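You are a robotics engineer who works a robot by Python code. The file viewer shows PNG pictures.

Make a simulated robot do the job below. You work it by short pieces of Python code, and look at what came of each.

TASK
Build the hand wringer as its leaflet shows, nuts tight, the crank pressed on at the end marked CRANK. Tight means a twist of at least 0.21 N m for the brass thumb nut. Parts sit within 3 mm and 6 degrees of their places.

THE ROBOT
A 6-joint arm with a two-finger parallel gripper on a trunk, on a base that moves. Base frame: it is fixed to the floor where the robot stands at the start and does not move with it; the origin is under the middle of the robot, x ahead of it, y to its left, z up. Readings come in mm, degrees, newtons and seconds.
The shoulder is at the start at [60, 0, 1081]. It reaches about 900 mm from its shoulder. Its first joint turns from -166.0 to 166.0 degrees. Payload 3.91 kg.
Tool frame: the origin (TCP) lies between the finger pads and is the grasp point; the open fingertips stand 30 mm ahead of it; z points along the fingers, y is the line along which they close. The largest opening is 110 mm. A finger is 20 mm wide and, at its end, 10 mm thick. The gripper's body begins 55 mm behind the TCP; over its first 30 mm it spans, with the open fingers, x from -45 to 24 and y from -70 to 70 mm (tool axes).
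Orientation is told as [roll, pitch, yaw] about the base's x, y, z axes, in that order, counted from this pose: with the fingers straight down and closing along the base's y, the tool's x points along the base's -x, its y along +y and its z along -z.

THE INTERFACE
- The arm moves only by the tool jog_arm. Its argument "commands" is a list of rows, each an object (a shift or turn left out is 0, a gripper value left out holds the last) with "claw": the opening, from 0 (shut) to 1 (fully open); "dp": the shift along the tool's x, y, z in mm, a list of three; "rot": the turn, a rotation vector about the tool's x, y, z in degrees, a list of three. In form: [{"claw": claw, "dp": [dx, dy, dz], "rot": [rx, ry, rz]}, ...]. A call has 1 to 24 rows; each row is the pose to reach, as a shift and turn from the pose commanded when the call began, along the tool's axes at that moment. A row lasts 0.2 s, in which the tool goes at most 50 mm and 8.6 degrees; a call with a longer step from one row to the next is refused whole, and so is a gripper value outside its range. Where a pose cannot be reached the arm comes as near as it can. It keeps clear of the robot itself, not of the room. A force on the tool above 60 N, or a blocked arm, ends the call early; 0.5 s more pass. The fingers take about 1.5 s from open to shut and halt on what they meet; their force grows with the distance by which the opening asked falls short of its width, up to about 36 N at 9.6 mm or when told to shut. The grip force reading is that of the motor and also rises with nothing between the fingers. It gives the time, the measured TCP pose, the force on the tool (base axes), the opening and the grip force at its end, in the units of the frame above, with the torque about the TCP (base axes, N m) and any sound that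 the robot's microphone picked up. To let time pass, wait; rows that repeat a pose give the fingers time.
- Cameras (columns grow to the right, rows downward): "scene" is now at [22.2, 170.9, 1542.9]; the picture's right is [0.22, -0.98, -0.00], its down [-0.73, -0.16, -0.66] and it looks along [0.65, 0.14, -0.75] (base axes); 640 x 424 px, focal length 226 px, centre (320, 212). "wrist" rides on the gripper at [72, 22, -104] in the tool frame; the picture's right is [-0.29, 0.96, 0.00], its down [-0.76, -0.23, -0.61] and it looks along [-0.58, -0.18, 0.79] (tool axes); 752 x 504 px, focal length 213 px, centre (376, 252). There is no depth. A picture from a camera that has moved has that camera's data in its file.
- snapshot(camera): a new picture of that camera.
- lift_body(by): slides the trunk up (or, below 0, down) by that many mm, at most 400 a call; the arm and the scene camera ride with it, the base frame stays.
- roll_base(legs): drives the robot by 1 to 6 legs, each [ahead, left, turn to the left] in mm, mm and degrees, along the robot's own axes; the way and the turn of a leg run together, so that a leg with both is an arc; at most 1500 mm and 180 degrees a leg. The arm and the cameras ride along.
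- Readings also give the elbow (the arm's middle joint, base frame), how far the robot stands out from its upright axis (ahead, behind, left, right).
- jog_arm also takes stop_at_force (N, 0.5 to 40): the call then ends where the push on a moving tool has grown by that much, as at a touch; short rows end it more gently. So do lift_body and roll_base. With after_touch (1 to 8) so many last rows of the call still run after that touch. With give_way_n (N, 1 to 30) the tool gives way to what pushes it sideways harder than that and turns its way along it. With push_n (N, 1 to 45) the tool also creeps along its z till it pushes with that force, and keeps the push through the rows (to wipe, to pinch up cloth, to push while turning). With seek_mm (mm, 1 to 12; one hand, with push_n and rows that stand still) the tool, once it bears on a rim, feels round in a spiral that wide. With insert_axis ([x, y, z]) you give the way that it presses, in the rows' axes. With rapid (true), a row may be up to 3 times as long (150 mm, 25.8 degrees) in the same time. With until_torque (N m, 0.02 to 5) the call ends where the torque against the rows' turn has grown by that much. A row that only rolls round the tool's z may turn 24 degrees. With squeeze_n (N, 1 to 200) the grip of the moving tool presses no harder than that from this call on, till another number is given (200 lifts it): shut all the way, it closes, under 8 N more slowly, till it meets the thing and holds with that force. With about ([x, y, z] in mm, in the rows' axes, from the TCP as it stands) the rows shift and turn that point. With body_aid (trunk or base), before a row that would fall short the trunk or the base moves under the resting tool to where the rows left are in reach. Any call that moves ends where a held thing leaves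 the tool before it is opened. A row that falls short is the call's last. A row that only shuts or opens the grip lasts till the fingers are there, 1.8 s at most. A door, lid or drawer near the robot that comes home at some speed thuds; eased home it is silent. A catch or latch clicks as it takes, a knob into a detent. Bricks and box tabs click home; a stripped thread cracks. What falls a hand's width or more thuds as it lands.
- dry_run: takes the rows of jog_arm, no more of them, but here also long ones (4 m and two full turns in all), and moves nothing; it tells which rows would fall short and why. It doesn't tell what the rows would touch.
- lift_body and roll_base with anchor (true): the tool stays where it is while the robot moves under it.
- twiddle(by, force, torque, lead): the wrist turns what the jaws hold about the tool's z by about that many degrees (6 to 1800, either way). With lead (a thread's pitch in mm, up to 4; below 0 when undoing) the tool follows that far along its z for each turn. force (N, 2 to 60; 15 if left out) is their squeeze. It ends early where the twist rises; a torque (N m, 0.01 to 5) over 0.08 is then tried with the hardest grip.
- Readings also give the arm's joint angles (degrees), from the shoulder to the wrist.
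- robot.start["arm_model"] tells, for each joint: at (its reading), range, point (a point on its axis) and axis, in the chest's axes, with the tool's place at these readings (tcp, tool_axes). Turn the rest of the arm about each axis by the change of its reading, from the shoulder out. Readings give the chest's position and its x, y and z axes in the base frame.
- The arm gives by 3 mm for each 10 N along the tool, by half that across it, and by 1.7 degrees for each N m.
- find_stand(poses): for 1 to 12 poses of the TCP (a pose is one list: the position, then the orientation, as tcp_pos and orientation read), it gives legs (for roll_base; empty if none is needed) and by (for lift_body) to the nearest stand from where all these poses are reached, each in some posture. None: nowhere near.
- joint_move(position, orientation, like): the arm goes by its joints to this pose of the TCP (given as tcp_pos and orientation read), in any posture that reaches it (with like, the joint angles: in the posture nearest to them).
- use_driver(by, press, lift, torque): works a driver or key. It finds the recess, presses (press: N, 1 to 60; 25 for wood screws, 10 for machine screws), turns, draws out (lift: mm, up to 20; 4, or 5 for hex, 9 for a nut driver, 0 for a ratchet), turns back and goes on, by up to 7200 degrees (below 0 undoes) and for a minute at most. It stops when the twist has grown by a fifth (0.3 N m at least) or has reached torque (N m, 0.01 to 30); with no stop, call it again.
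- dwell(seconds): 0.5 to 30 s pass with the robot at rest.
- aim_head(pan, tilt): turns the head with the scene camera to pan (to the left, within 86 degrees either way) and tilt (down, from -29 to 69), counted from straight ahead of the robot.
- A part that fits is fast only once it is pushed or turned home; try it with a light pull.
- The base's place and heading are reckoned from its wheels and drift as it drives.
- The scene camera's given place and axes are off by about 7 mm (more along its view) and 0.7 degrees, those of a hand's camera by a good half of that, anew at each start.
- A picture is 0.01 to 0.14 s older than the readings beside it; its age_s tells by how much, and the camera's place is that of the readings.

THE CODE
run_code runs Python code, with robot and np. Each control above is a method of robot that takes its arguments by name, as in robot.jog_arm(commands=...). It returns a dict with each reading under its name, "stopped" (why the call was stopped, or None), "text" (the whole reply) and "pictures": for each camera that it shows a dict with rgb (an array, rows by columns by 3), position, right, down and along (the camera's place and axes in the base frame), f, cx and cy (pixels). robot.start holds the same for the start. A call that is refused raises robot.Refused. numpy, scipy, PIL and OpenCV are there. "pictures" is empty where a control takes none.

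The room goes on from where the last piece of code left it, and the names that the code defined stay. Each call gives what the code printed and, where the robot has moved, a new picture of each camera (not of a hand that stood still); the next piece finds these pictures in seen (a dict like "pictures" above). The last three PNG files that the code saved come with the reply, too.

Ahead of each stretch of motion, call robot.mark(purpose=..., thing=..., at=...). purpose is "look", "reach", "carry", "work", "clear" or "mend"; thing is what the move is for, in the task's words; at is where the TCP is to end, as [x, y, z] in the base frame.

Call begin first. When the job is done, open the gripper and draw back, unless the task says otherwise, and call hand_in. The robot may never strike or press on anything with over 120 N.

Request:
begin()

```text
The code runs in /workdir/runs/start0.
time_s: 0.0
tcp_pos: [389.2, -239.9, 1178.3]
orientation: [0.0, 0.1, 0.0]
force: [-0.9, -0.2, 0.6]
wrist_torque: [0.01, -0.01, 0.03]
opening: 110.2
grasp_force: 0.0
joint angles: [36.2, 16.3, 0.0, 77.8, 0.0, 85.8, -36.2]
elbow: [119.0, -43.2, 1437.3]
trunk travel left (down, up): [-521.0, 69.0]
robot x, y, heading: [-1.2, 0.1, -0.2]
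stands out: [442.0, 296.0, 296.0, 310.0]
chest position: [-0.1, -0.3, 1080.1]
chest axes: [[1.0, 0.0, -0.0003], [0.0, 1.0, 0.0], [0.0003, 0.0, 1.0]]
head pan, tilt: [12.5, 48.6]
at 0 s; pictures: scene, wrist
```

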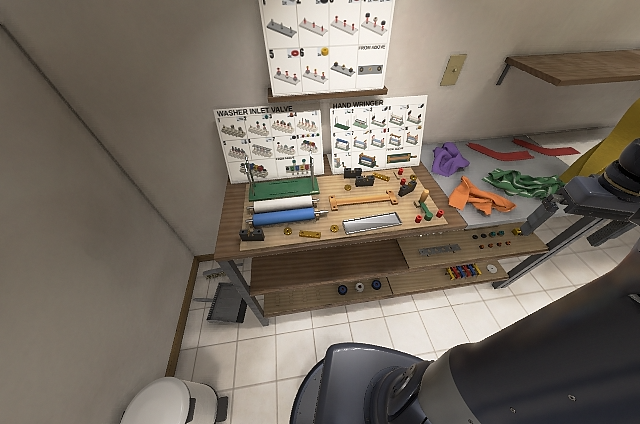

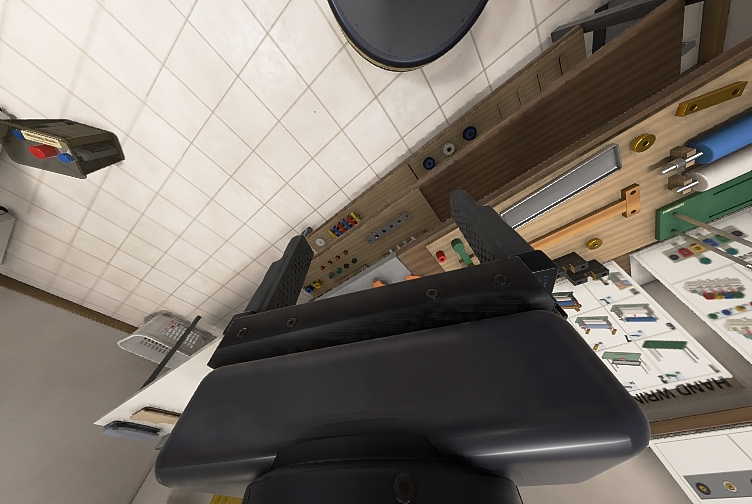

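```python
from PIL import Image
import json
s=robot.start
print(s.keys())
print({k:v for k,v in s.items() if k not in('pictures','text')})
for k,p in s['pictures'].items(): print(k,{a:b for a,b in p.items() if a!='rgb'})
def crop(p,box,sc,name):
    im=Image.fromarray(p['rgb']).crop(box); im=im.resize((int(im.width*sc),int(im.height*sc)),Image.LANCZOS); im.save(name)
P=s['pictures']['scene']
crop(P,(320,85,440,185),9,'a.png')
crop(P,(220,150,460,260),6,'b.png')
```

```text
dict_keys(['stopped', 'text', 'time_s', 'tcp_pos', 'orientation', 'force', 'wrist_torque', 'opening', 'grasp_force', 'joint angles', 'elbow', 'trunk travel left (down, up)', 'robot x, y, heading', 'stands out', 'chest position', 'chest axes', 'head pan, tilt', 'pictures', 'arm_model'])
{'stopped': None, 'time_s': 0.0, 'tcp_pos': [389.2, -239.9, 1178.3], 'orientation': [0.0, 0.1, 0.0], 'force': [-0.9, -0.2, 0.6], 'wrist_torque': [0.01, -0.01, 0.03], 'opening': 110.2, 'grasp_force': 0.0, 'joint angles': [36.2, 16.3, 0.0, 77.8, 0.0, 85.8, -36.2], 'elbow': [119.0, -43.2, 1437.3], 'trunk travel left (down, up)': [-521.0, 69.0], 'robot x, y, heading': [-1.2, 0.1, -0.2], 'stands out': [442.0, 296.0, 296.0, 310.0], 'chest position': [-0.1, -0.3, 1080.1], 'chest axes': [[1.0, 0.0, -0.0003], [0.0, 1.0, 0.0], [0.0003, 0.0, 1.0]], 'head pan, tilt': [12.5, 48.6], 'arm_model': {'at': [36.21, 16.32, 0.0, 77.84, -0.01, 85.84, -36.2], 'range': [[-164.0, 164.0], [-84.0, 118.0], [0.0, 0.0], [2.0, 152.0], [-164.0, 164.0], [-115.0, 115.0], [-172.0, 172.0]], 'point': [[59.7, 0.0, -165.4], [59.6, 0.0, 0.2], [84.4, -18.1, 105.0], [118.8, -43.4, 358.0], [203.6, -105.5, 320.3], [387.5, -240.1, 303.7], [387.5, -240.1, 233.7]], 'axis': [[0.0003, 0.0, -1.0], [0.5907, 0.8069, 0.0002], [0.0, 0.0, 0.0], [0.5907, 0.8069, 0.0002], [0.8048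, -0.5891, -0.0723], [0.5907, 0.8069, 0.0001], [0.0003, -0.0001, -1.0]], 'slides': [False, False, False, False, False, False, False], 'tcp': [387.6, -240.1, 98.7], 'tool_axes': [[-1.0, 0.0, -0.0003], [0.0, 1.0, -0.0001], [0.0003, -0.0001, -1.0]]}}
scene {'position': array([  22.2,  170.9, 1542.9]), 'right': array([ 2.163e-01, -9.763e-01, -1.000e-04]), 'down': array([-0.7322, -0.1621, -0.6615]), 'along': array([ 0.6458,  0.1431, -0.75  ]), 'f': 225.8, 'cx': 320.0, 'cy': 212.0, 'age_s': 0.05}
wrist {'position': array([ 315.5, -218.1, 1282.1]), 'right': array([2.904e-01, 9.569e-01, 7.000e-04]), 'down': array([ 0.7594, -0.2309,  0.6083]), 'along': array([ 0.5823, -0.1761, -0.7936]), 'f': 213.0, 'cx': 376.0, 'cy': 252.0, 'age_s': 0.029}
at 0 s; pictures: a.png, b.png
```

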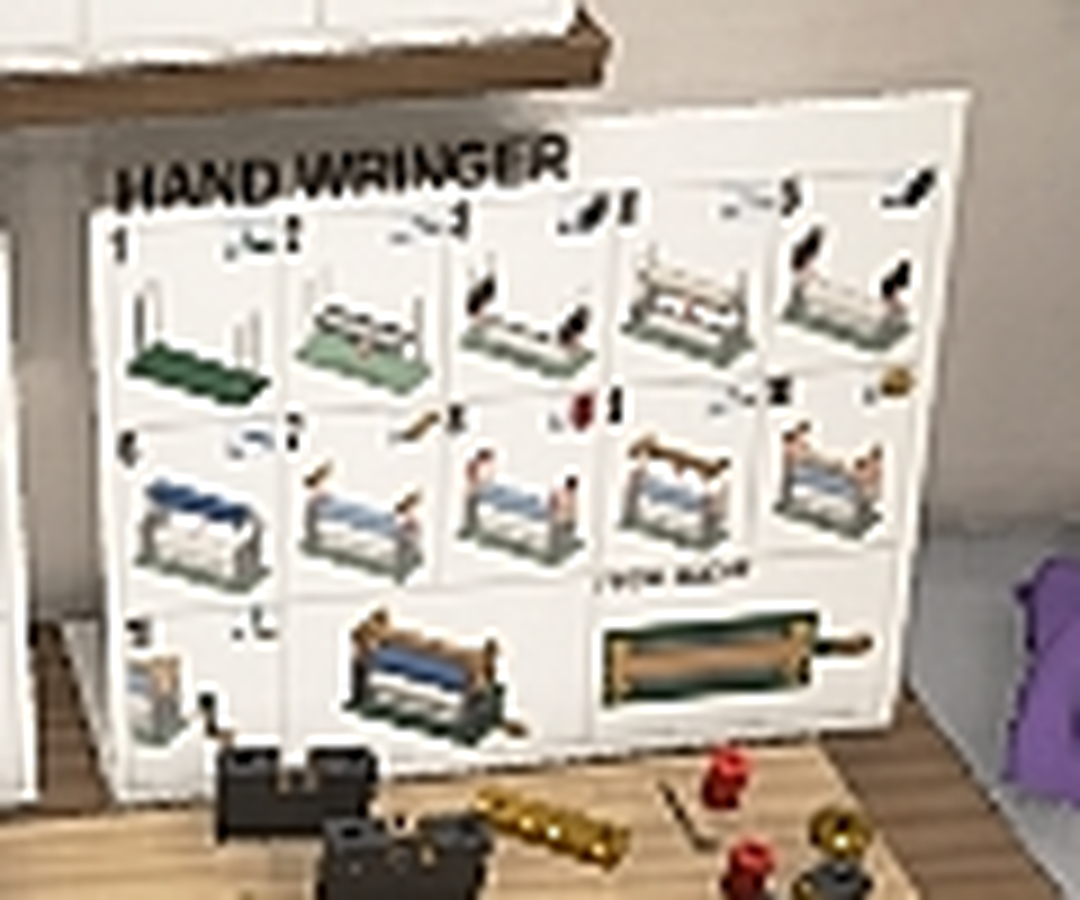

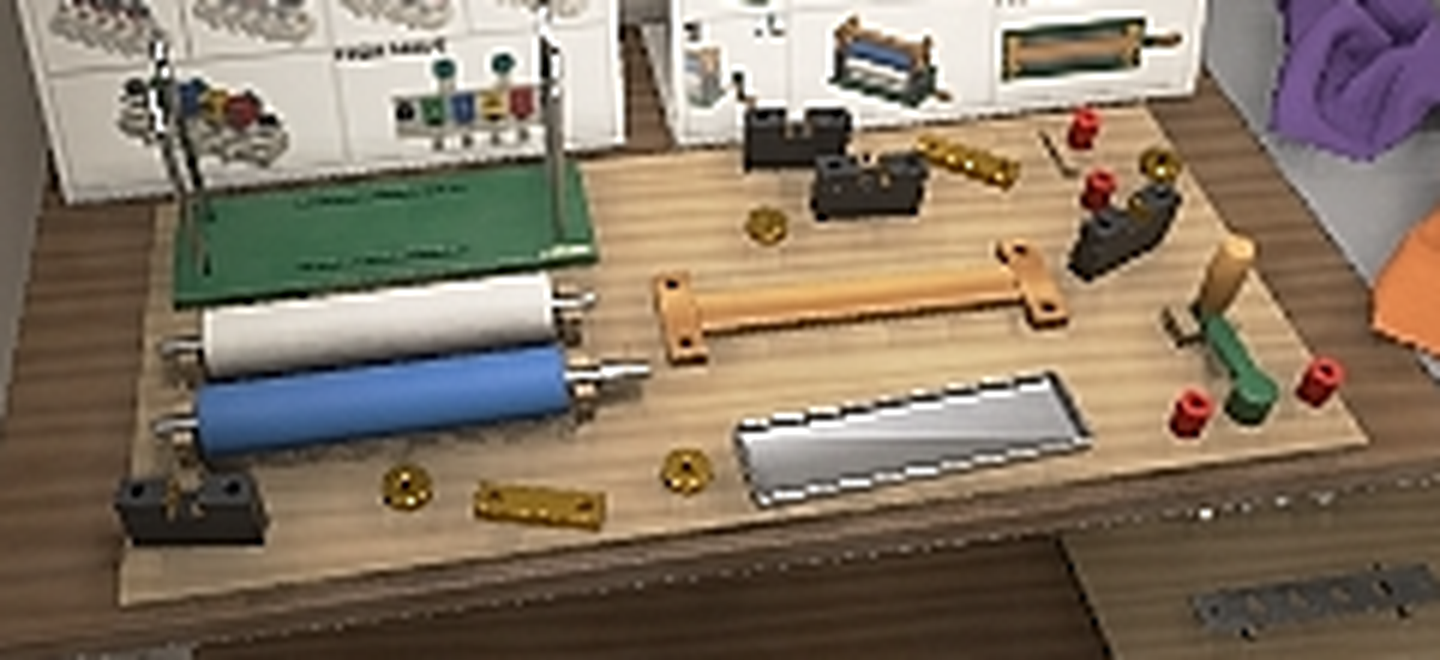

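```python
from scipy.spatial.transform import Rotation as Rot
import cv2
def ray(p,u,v):
    d=p['along']+p['right']*(u-p['cx'])/p['f']+p['down']*(v-p['cy'])/p['f']
    return np.array(p['position'],float),d/np.linalg.norm(d)
def onz(p,u,v,z):
    o,d=ray(p,u,v); return o+d*(z-o[2])/d[2]
def proj(p,X):
    X=np.asarray(X,float)-p['position']
    return np.stack([p['cx']+p['f']*(X@p['right'])/(X@p['along']),p['cy']+p['f']*(X@p['down'])/(X@p['along'])],-1)
def tri(obs):
    A=np.zeros((3,3));b=np.zeros(3);rs=[]
    for p,u,v in obs:
        o,d=ray(p,u,v);M=np.eye(3)-np.outer(d,d);A+=M;b+=M@o;rs.append((o,M))
    X=np.linalg.solve(A,b)
    return X,[round(float(np.linalg.norm(M@(X-o))),1) for o,M in rs]
np.set_printoptions(precision=2,suppress=True,linewidth=160)
W0=s['pictures']['wrist'];S0=P
crop(W0,(480,40,752,300),4,'a.png')
print(tri([(S0,220+686/6,150+470/6),(W0,642.5,143)]))
print(tri([(S0,220+767/6,150+225/6),(W0,594,243.5)]))
print(tri([(S0,220+540/6,150+505/6),(W0,712,99)]))
```

```text
(array([538.4 , 229.2 , 853.72]), [6.3, 6.3])
(array([769.17, 210.86, 857.51]), [8.6, 8.6])
(array([495.08, 313.77, 850.31]), [5.7, 5.7])
at 0 s; pictures: a.png
```

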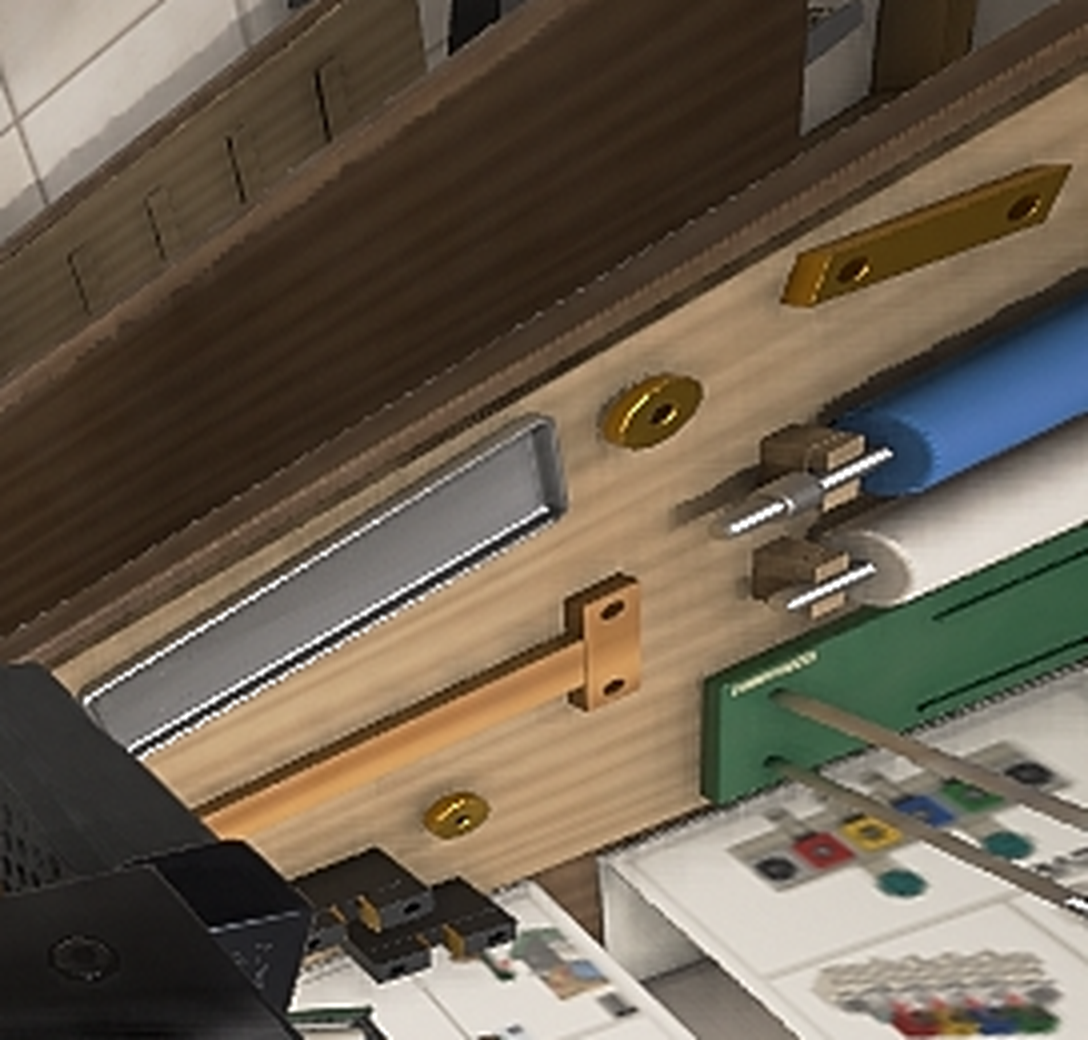

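```python
from PIL import ImageDraw
def ortho(p,z,x0,x1,y0,y1,sc,name=None,grid=50):
    # image: up=+x, left=+y
    H=int((x1-x0)*sc);W=int((y1-y0)*sc)
    yy,xx=np.meshgrid(y1-(np.arange(W)+.5)/sc,x1-(np.arange(H)+.5)/sc)
    uv=proj(p,np.stack([xx,yy,np.full_like(xx,z)],-1)).astype(np.float32)
    im=cv2.remap(np.ascontiguousarray(p['rgb']),uv[...,0]-.5,uv[...,1]-.5,cv2.INTER_CUBIC)
    im=Image.fromarray(im);d=ImageDraw.Draw(im)
    if grid:
        for x in np.arange(np.ceil(x0/grid)*grid,x1,grid):
            r=(x1-x)*sc; d.text((2,r-5),str(int(x)),fill=(255,255,0))
            for y in np.arange(np.ceil(y0/grid)*grid,y1,grid):
                c=(y1-y)*sc; d.line([c-3,r,c+3,r],fill=(0,255,255)); d.line([c,r-3,c,r+3],fill=(0,255,255))
        for y in np.arange(np.ceil(y0/grid)*grid,y1,grid):
            d.text(((y1-y)*sc-10,2),str(int(y)),fill=(255,255,0))
    if name: im.save(name)
    return im
ortho(S0,848,350,1050,-350,700,1.3,'a.png')
for uv in [(333,168),(420,165),(331,108),(427,95),(214,259),(468,227)]: print(uv,onz(S0,*uv,848))
```

```text
(333, 168) [918.29 303.46 848.  ]
(420, 165) [1036.71 -119.08  848.  ]
(331, 108) [1572.6   436.48  848.  ]
(427, 95) [1946.24 -230.98  848.  ]
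(214, 259) [328.97 615.31 848.  ]
(468, 227) [ 668.9  -273.32  848.  ]
at 0 s; pictures: a.png
```

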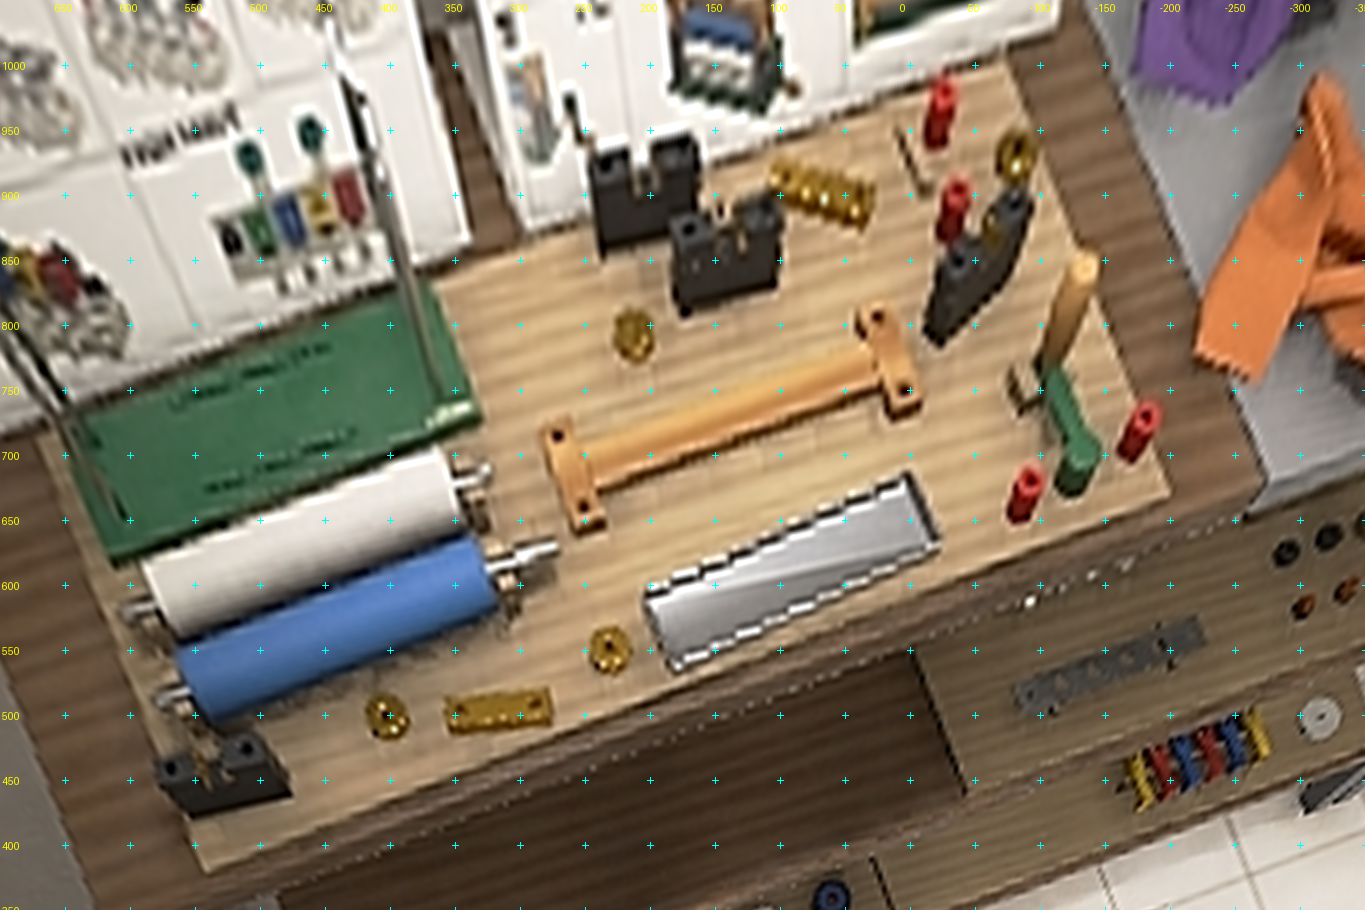

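```python
crop(S0,(190,220,560,424),4,'a.png')
crop(W0,(290,0,752,320),3,'b.png')
th=np.radians(21);U=np.array([np.cos(th),np.sin(th),0]);V=np.array([-np.sin(th),np.cos(th),0])
def uv(X): X=np.asarray(X);return np.array([X@U,X@V,X[2]])
for o in [[(S0,360,287),(W0,448.5,148.5)],[(S0,343,290),(W0,469,133)],[(S0,377,284.5),(W0,429,163)],[(S0,492,269),(W0,320.5,242)],[(S0,439,250),(W0,388,228)]]:
    X,e=tri(o);print(uv(X),e)
```

```text
[ 613.6  -181.26  176.43] [5.7, 5.7]
[616.23 -74.64 162.51] [5.5, 5.5]
[ 610.26 -287.79  186.74] [5.0, 5.0]
[  590.68 -1030.88   225.47] [0.2, 0.2]
[ 612.15 -558.13  522.96] [3.8, 3.8]
at 0 s; pictures: a.png, b.png
```

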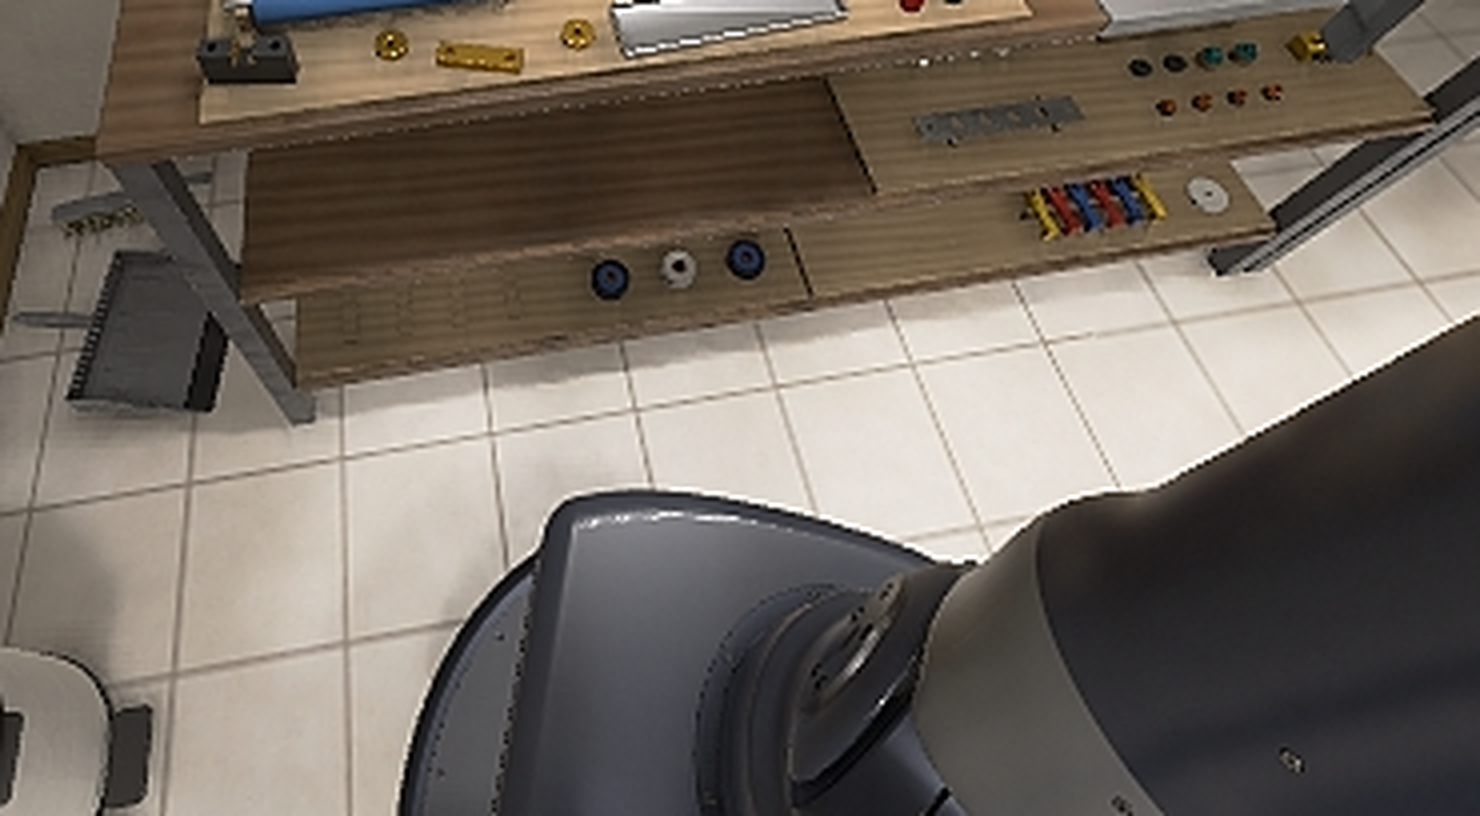

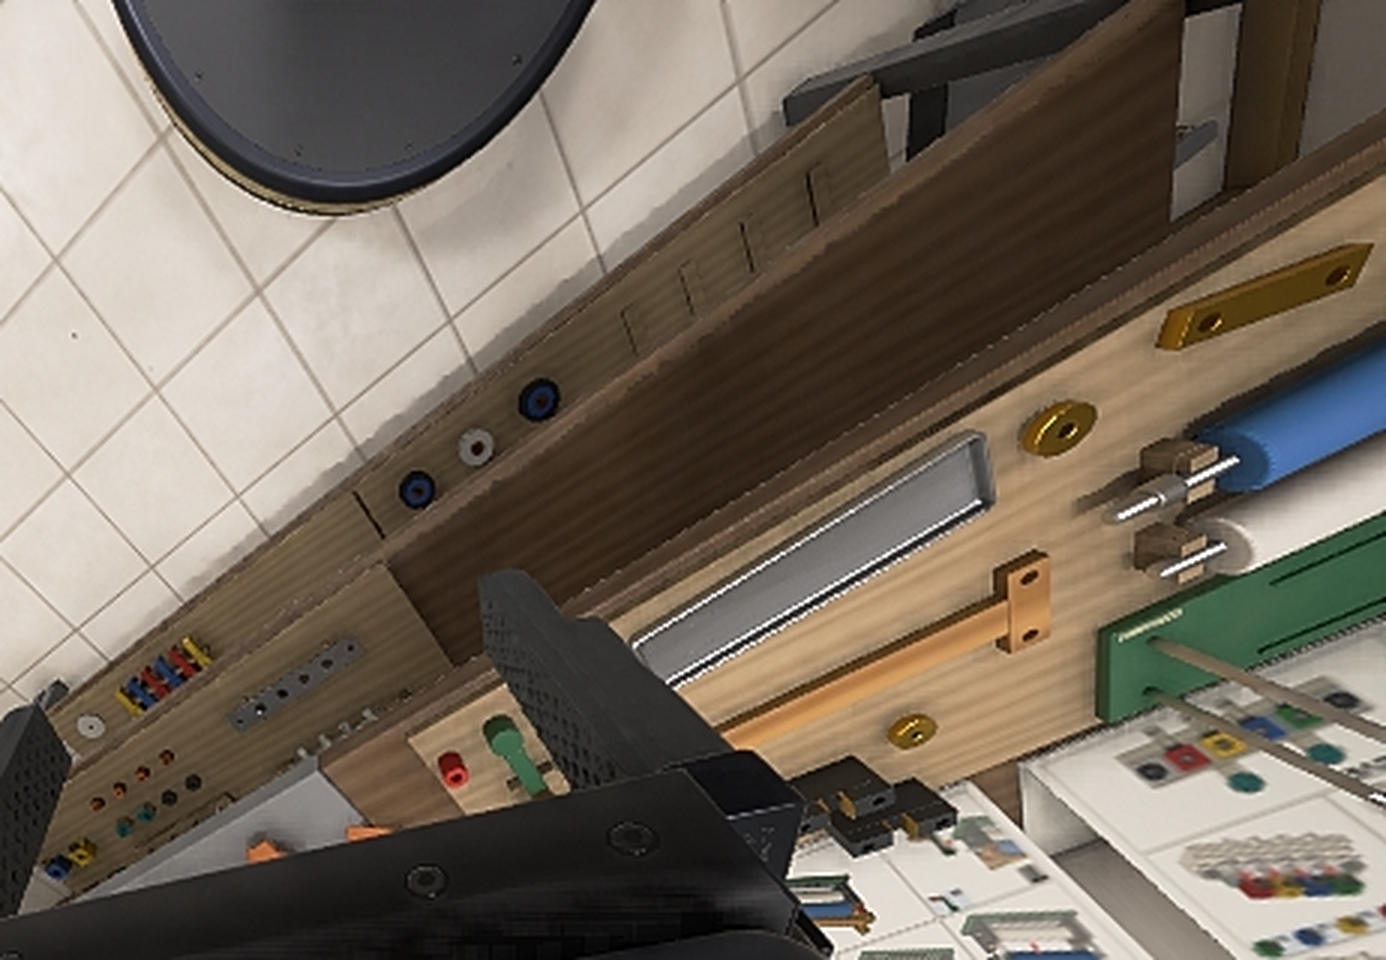

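```python
A=lambda x,y:(S0,190+x/4,220+y/4)
B=lambda x,y:(W0,290+x/3,y/3)
for n,o in [('low corner',[A(297,386),B(876,79)]),('low seam',[A(809,296),B(355,490)]),('mid seam',[A(876,192),B(385,562)]),('foot',[A(294,424),B(785,118)]),('mat corner',[A(1031,15),B(408,735)])]:
    X,e=tri(o);print(n,uv(X),e)
print(uv(onz(*A(294,424),0)),uv(onz(*A(1218,275),0)))
for xy in [(97,159),(600,88),(1100,22),(200,122),(1031,15)]: print(uv(onz(*A(*xy),846)))
print(robot.find_stand.__doc__)
```

```text
low corner [550.1  418.34 117.58] [0.8, 0.8]
low seam [ 552.49 -370.46  160.48] [0.6, 0.6]
mid seam [ 547.11 -370.77  504.43] [2.6, 2.6]
foot [ 588.52  478.3  -175.48] [4.2, 4.2]
mat corner [ 532.14 -405.56  867.61] [6.4, 6.4]
[532.86 444.38   0.  ] [  537.39 -1153.05     0.  ]
[525.74 456.1  846.  ]
[533.22   9.63 846.  ]
[ 536.36 -489.41  846.  ]
[550.59 370.89 846.  ]
[ 554.48 -427.25  846.  ]
None
at 0 s; pictures: none, as the robot has not moved
```

```python
def show(r):
    print({k:r.get(k) for k in ['time_s','tcp_pos','orientation','force','wrist_torque','opening','grasp_force','stopped']})
robot.mark(purpose='reach',thing='hand wringer parts on the bench',at=[620,47,1178])
r=robot.roll_base(legs=[[190,98,21.3]]);print(r['text'])
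r=robot.aim_head(pan=-6,tilt=50);print(r['text'])
```

```text
time_s: 1.9
tcp_pos: [616.8, 53.0, 1179.4]
orientation: [0.0, 0.0, 21.6]
force: [0.0, 0.5, 0.0]
wrist_torque: [-0.03, -0.03, 0.01]
opening: 110.2
grasp_force: 0.1
joint angles: [36.2, 16.3, 0.0, 77.8, 0.0, 85.9, -36.2]
elbow: [292.8, 133.6, 1439.3]
trunk travel left (down, up): [-521.0, 69.0]
robot x, y, heading: [164.9, 133.2, 21.7]
stands out: [443.0, 296.0, 296.0, 310.0]
chest position: [167.7, 132.0, 1080.4]
chest axes: [[0.9292, 0.3697, -0.0004], [-0.3697, 0.9292, 0.0], [0.0004, 0.0002, 1.0]]
head pan, tilt: [12.5, 48.6]
time_s: 3.1
tcp_pos: [616.7, 52.8, 1179.4]
orientation: [0.0, -0.1, 21.6]
force: [-0.3, -0.2, -0.9]
wrist_torque: [0.0, -0.01, 0.03]
opening: 110.2
grasp_force: 0.2
joint angles: [36.2, 16.3, 0.0, 77.8, 0.0, 85.9, -36.2]
elbow: [292.8, 133.6, 1439.3]
trunk travel left (down, up): [-521.0, 69.0]
robot x, y, heading: [164.9, 133.2, 21.7]
stands out: [442.0, 296.0, 296.0, 310.0]
chest position: [167.6, 131.9, 1080.4]
chest axes: [[0.9293, 0.3694, -0.0003], [-0.3694, 0.9293, 0.0], [0.0003, 0.0001, 1.0]]
head pan, tilt: [-6.0, 50.0]
at 3 s; pictures: scene, wrist
```

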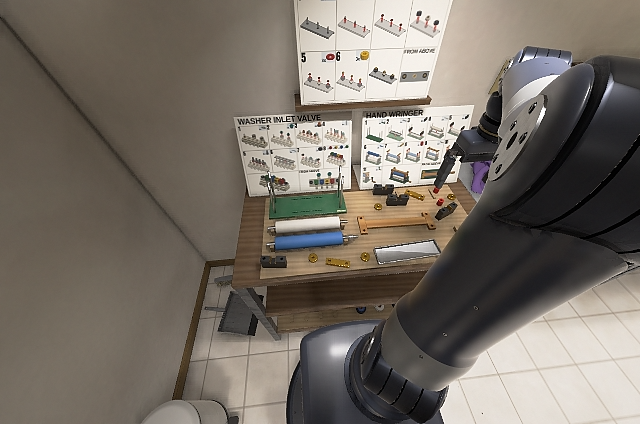

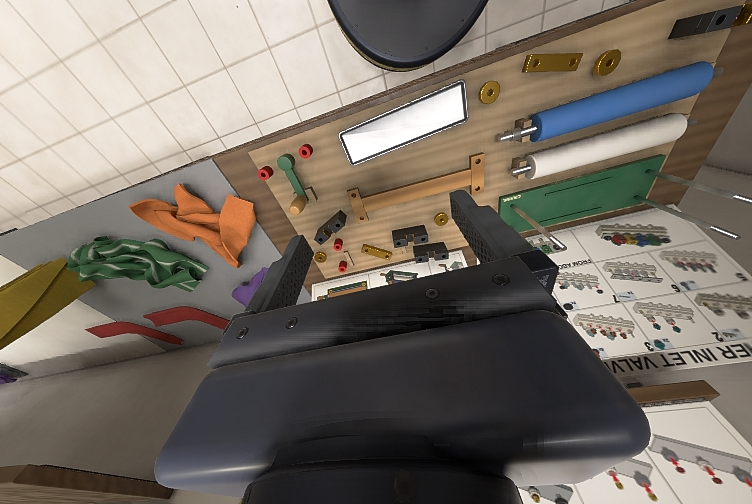

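```python
S1=seen['scene'];W1=seen['wrist']
crop(W1,(240,60,500,300),5,'a.png')
crop(W1,(480,0,752,260),4.5,'b.png')
crop(S1,(355,100,480,195),10,'c.png')
```

```text
at 3 s; pictures: a.png, b.png, c.png
```

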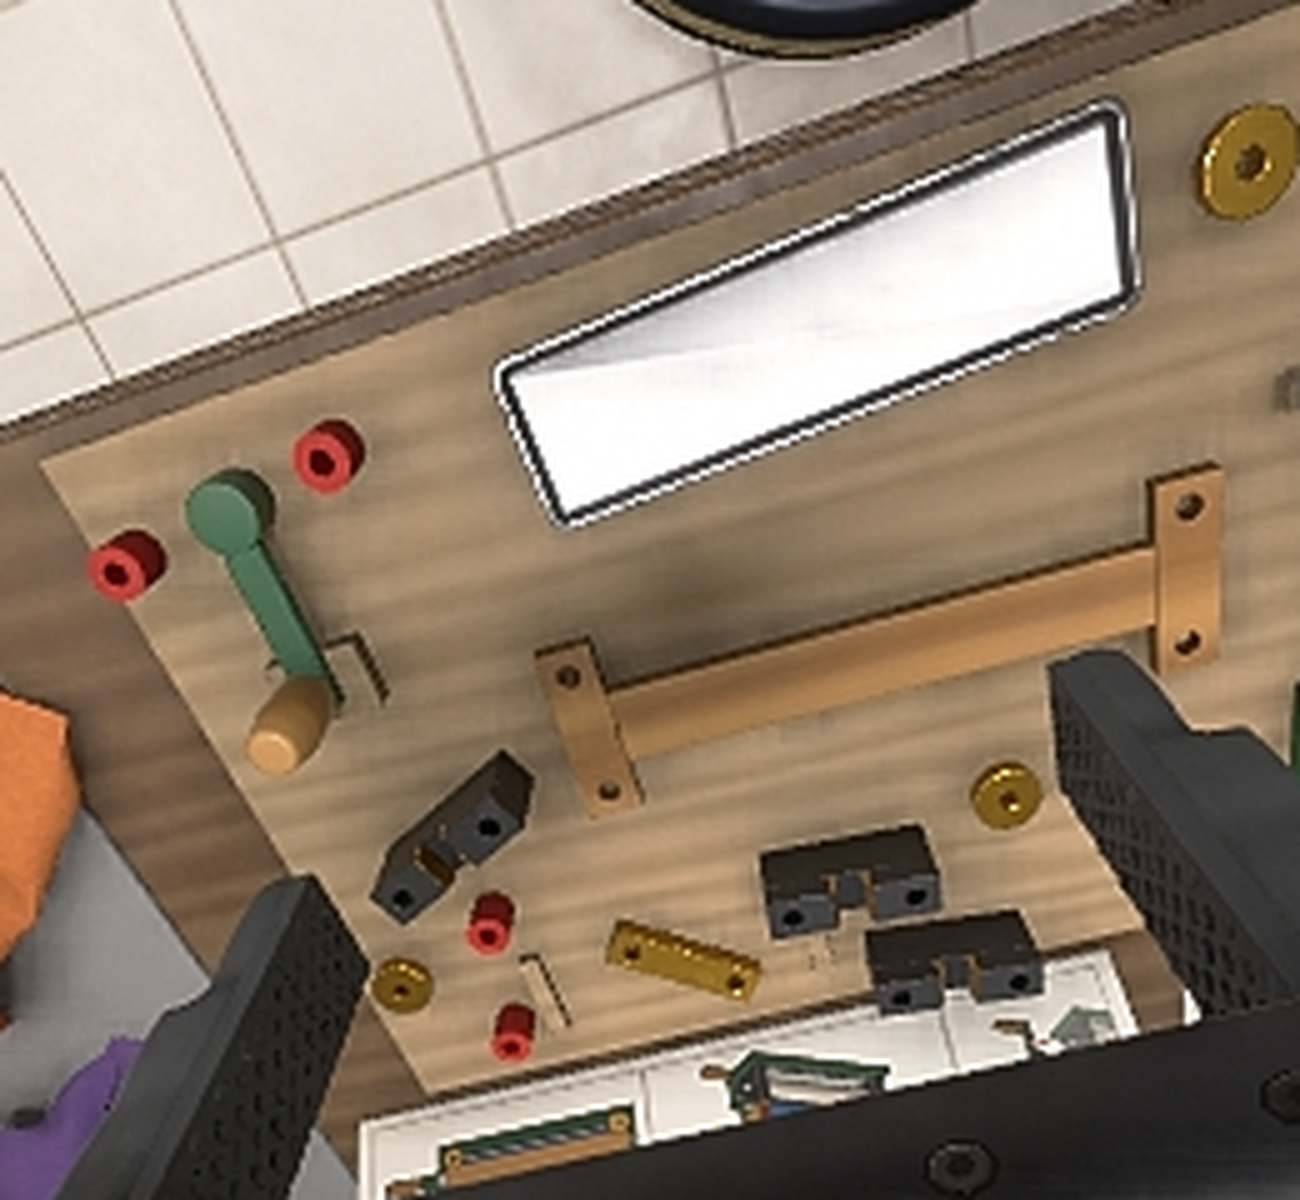

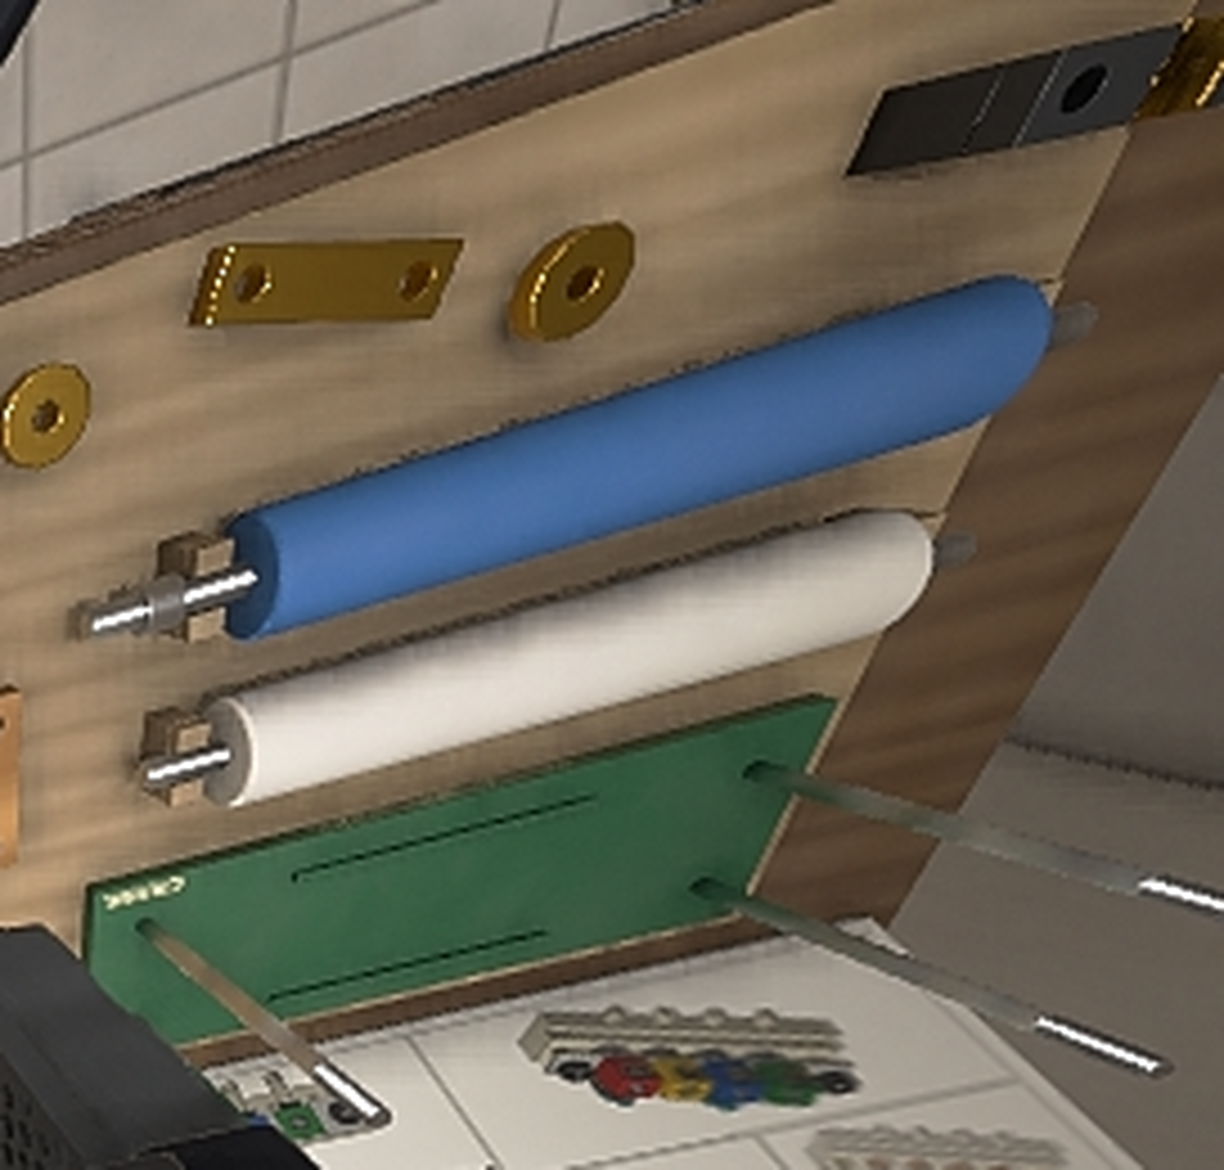

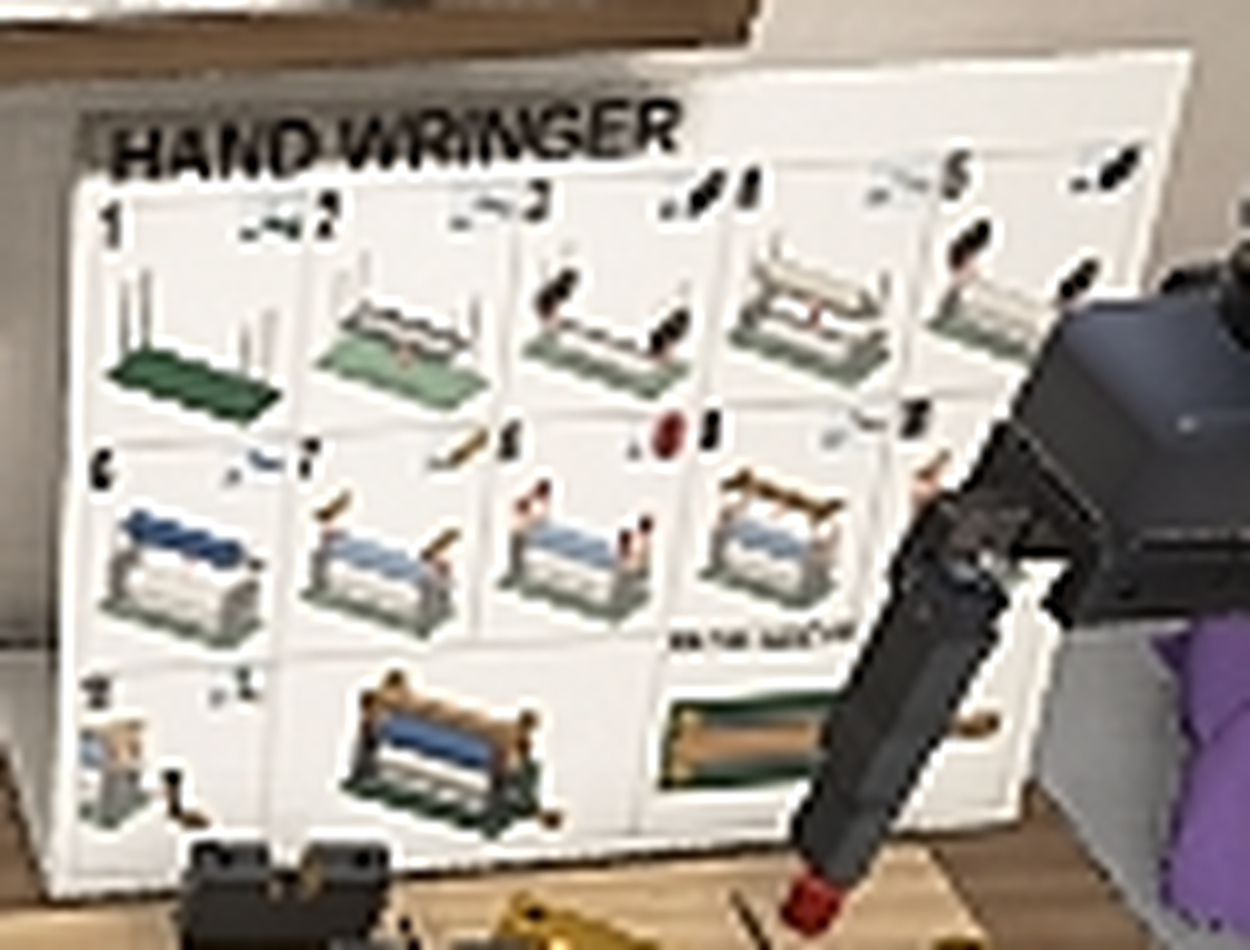

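```python
th=np.radians(21.5);U=np.array([np.cos(th),np.sin(th),0]);V=np.array([-np.sin(th),np.cos(th),0]);Z=np.array([0,0,1.])
Bm=np.stack([U,V,Z],1)
def uv(X): return np.asarray(X,float)@Bm
def xy(q): return Bm@np.asarray(q,float)
a1=lambda x,y:(W1,240+x/5,60+y/5)
b1=lambda x,y:(W1,480+x/4.5,y/4.5)
c1=lambda x,y:(S1,355+x/10,100+y/10)
a0=lambda x,y:(S0,320+x/9,85+y/9)
b0=lambda x,y:(S0,220+x/6,150+y/6)
for n,o in [('TR',[a0(970,92),c1(1192,50)]),('BL',[a0(115,802),c1(50,895),a1(1108,950)]),('BR',[a0(893,725),c1(1020,818),a1(360,1122)]),
 ('rodRN foot',[b0(560,238),b1(143,927),(W0,480+777/4,40+697/4)]),('rodRN top',[b0(550,45),b1(382,1115)]),('rodLF top',[b0(157,42),b1(1165,1068)]),('rodLN foot',[b0(205,270),b1(750,769)]),
 ('nut',[b0(686,468),a1(1250,162),(W0,480+662/4,40+413/4),(S1,365.3,257)])]:
    X,e=tri(o);print(n,uv(X),e)
print(uv([616.7, 52.8, 1179.4]),uv([167.6, 131.9, 1080.4]))
```

```text
TR [1061.56 -495.66 1127.13] [0.8, 0.8]
BL [897.96 -39.04 858.29] [5.8, 5.1, 9.8]
BR [ 857.72 -432.45  900.1 ] [5.6, 6.2, 4.8]
rodRN foot [798.99  65.04 860.93] [8.7, 5.2, 4.8]
rodRN top [ 792.3    66.77 1030.07] [11.2, 11.2]
rodLF top [ 849.87  316.2  1022.47] [8.7, 8.7]
rodLN foot [797.9  315.22 865.85] [10.9, 10.9]
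nut [579.06  15.64 862.31] [7.2, 4.0, 4.8, 1.2]
[ 593.14 -176.9  1179.4 ] [ 204.28   61.3  1080.4 ]
at 3 s; pictures: none, as the robot has not moved
```

```python
from scipy.spatial.transform import Slerp
R0=np.diag([-1.,1,-1])
def Rof(o): return Rot.from_euler('xyz',o,degrees=True).as_matrix()@R0
def RB(yaw=0,pitch=0,roll=0): # orientation in bench frame -> matrix in base frame
    return Bm@Rot.from_euler('xyz',[roll,pitch,yaw],degrees=True).as_matrix()@R0
last=r
LOG=[]
def cur(): return np.array(last['tcp_pos'],float),Rof(last['orientation'])
def note(r,tag=None):
    global last
    last=r
    p,R=cur();e=Rot.from_matrix(Bm.T@R@R0).as_euler('xyz',degrees=True)
    print(tag or '',f"t={r['time_s']} uvz={uv(p)} rpy={e} F={uv(r['force'])} T={uv(r['wrist_torque'])} open={r['opening']} gf={r['grasp_force']} stop={r['stopped']}")
    extra=[l for l in r['text'].split('\n') if l.split(':')[0] not in ('time_s','tcp_pos','orientation','force','wrist_torque','opening','grasp_force','joint angles','elbow','trunk travel left (down, up)','robot x, y, heading','stands out','chest position','chest axes','head pan, tilt')]
    if extra: print('   ',extra)
    LOG.append((tag,r))
    return r
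def rows_for(poses,claws=None):
    p0,Rc=cur();rows=[]
    for i,(p,R) in enumerate(poses):
        d={'dp':[float(x) for x in Rc.T@(p-p0)],'rot':[float(x) for x in Rot.from_matrix(Rc.T@R).as_rotvec(degrees=True)]}
        if claws is not None and claws[i] is not None: d['claw']=float(claws[i])
        rows.append(d)
    return rows
def path(wps,v=45,w=8.0,blend=0.8,ease=True):
    p0,Rc=cur();Ps=[p0];Rs=[Rc]
    for q,R in wps: Ps.append(xy(q));Rs.append(Rs[-1] if R is None else R)
    T=[0]
    for i in range(1,len(Ps)):
        a=np.degrees(Rot.from_matrix(Rs[i-1].T@Rs[i]).magnitude())
        vv=v[i-1] if isinstance(v,(list,tuple)) else v
        T.append(T[-1]+max(np.linalg.norm(Ps[i]-Ps[i-1])/vv,a/w,1e-3))
    T=np.array(T);Ps=np.array(Ps);sl=Slerp(T,Rot.from_matrix(np.array(Rs)))
    b=blend if ease else 0
    n=max(1,int(np.ceil(T[-1]+2*b)));out=[]
    for k in range(1,n+1):
        t=-b+(T[-1]+2*b)*k/n
        ts=np.clip(t+np.linspace(-b,b,15),0,T[-1])
        p=np.array([np.interp(ts,T,Ps[:,j]).mean() for j in range(3)])
        out.append((p,sl(ts).mean().as_matrix()))
    return out
def go(wps,claw=None,v=45,w=8.0,blend=0.8,tag=None,dry=False,claw_from=0,**kw):
    ps=path(wps,v,w,blend)
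    if dry:
        rr=rows_for(ps[-24:] if len(ps)<=24 else ps[::2][-23:]+[ps[-1]]);print(len(ps),robot.dry_run(commands=rr)['text']);return
    k=0
    while k<len(ps):
        n=len(ps)-k
        m=n if n<=24 else int(np.ceil(n/np.ceil(n/24)))
        ch=ps[k:k+m]
        r=robot.jog_arm(commands=rows_for(ch,[claw if k+i>=claw_from else None for i in range(len(ch))]),**kw);note(r,tag);k+=m
        if r['stopped']: break
    return r
CAM=np.array([72,22,-104.])
R=RB(0,-62);tcp=uv(xy([690,-245,1075])-R@CAM);print(tcp,uv(R[:,2]))
go([(tcp,R)],dry=True)
robot.mark(purpose='look',thing='hand wringer leaflet',at=list(xy(tcp)))
r=go([(tcp,R)],tag='leaflet');print(r['pictures'].keys(),r['joint angles'])
```

```text
[ 815.63 -267.   1089.75] [ 0.88  0.   -0.47]
10 every row is in reach
leaflet t=6.1 uvz=[ 817.32 -266.17 1089.6 ] rpy=[  0.3 -61.8  -0.4] F=[0.33 0.84 0.6 ] T=[ 0.01 -0.01 -0.02] open=110.2 gf=0.1 stop=None
    ["joints allow a turn about the tool's z of: [270.0, -70.0]"]
dict_keys([]) [41.5, 40.8, 0.0, 77.9, 80.6, 36.1, -100.9]
at 6 s; pictures: scene, wrist
```

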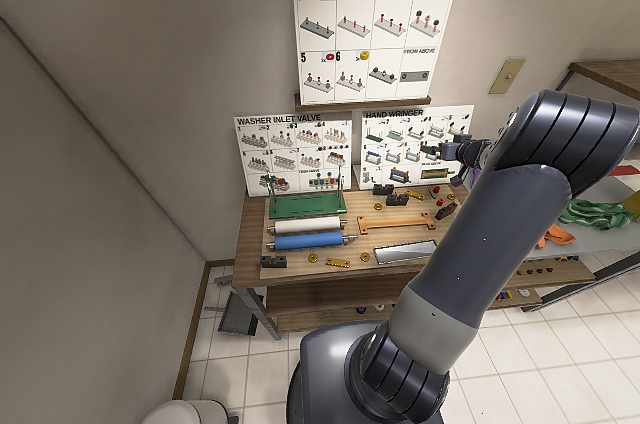

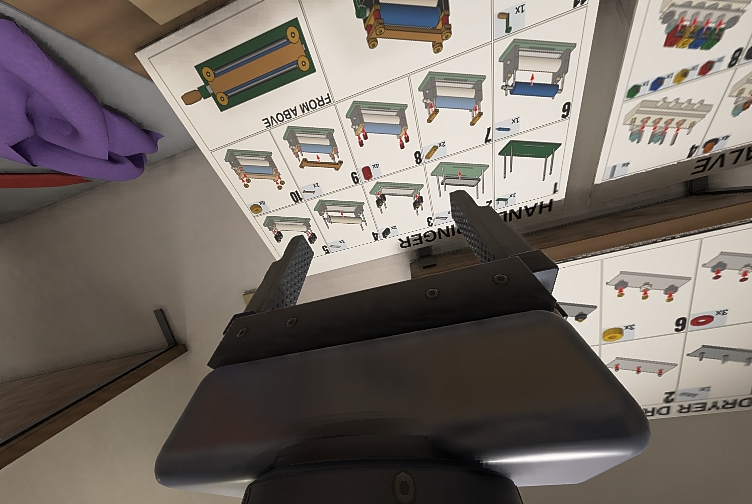

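```python
W2=seen['wrist'];S2=seen['scene']
def plane_view(p,O,ex,ey,w,h,sc,name=None):
    xx,yy=np.meshgrid((np.arange(int(w*sc))+.5)/sc,(np.arange(int(h*sc))+.5)/sc)
    X=xy(O)+xx[...,None]*xy(ex)+yy[...,None]*xy(ey)
    q=proj(p,X).astype(np.float32)
    im=Image.fromarray(cv2.remap(np.ascontiguousarray(p['rgb']),q[...,0]-.5,q[...,1]-.5,cv2.INTER_LANCZOS4))
    if name: im.save(name)
    return im
ey=np.array([-130,0,-280.]);ey/=np.linalg.norm(ey)
im=plane_view(W2,[1060,-20,1140],[0,-1,0],ey,500,350,5)
im.crop((0,150,1400,1250)).save('a.png');im.crop((1100,150,2500,1250)).save('b.png');im.crop((0,1000,2500,1750)).resize((1667,500)).save('c.png')
```

```text
at 6 s; pictures: a.png, b.png, c.png
```

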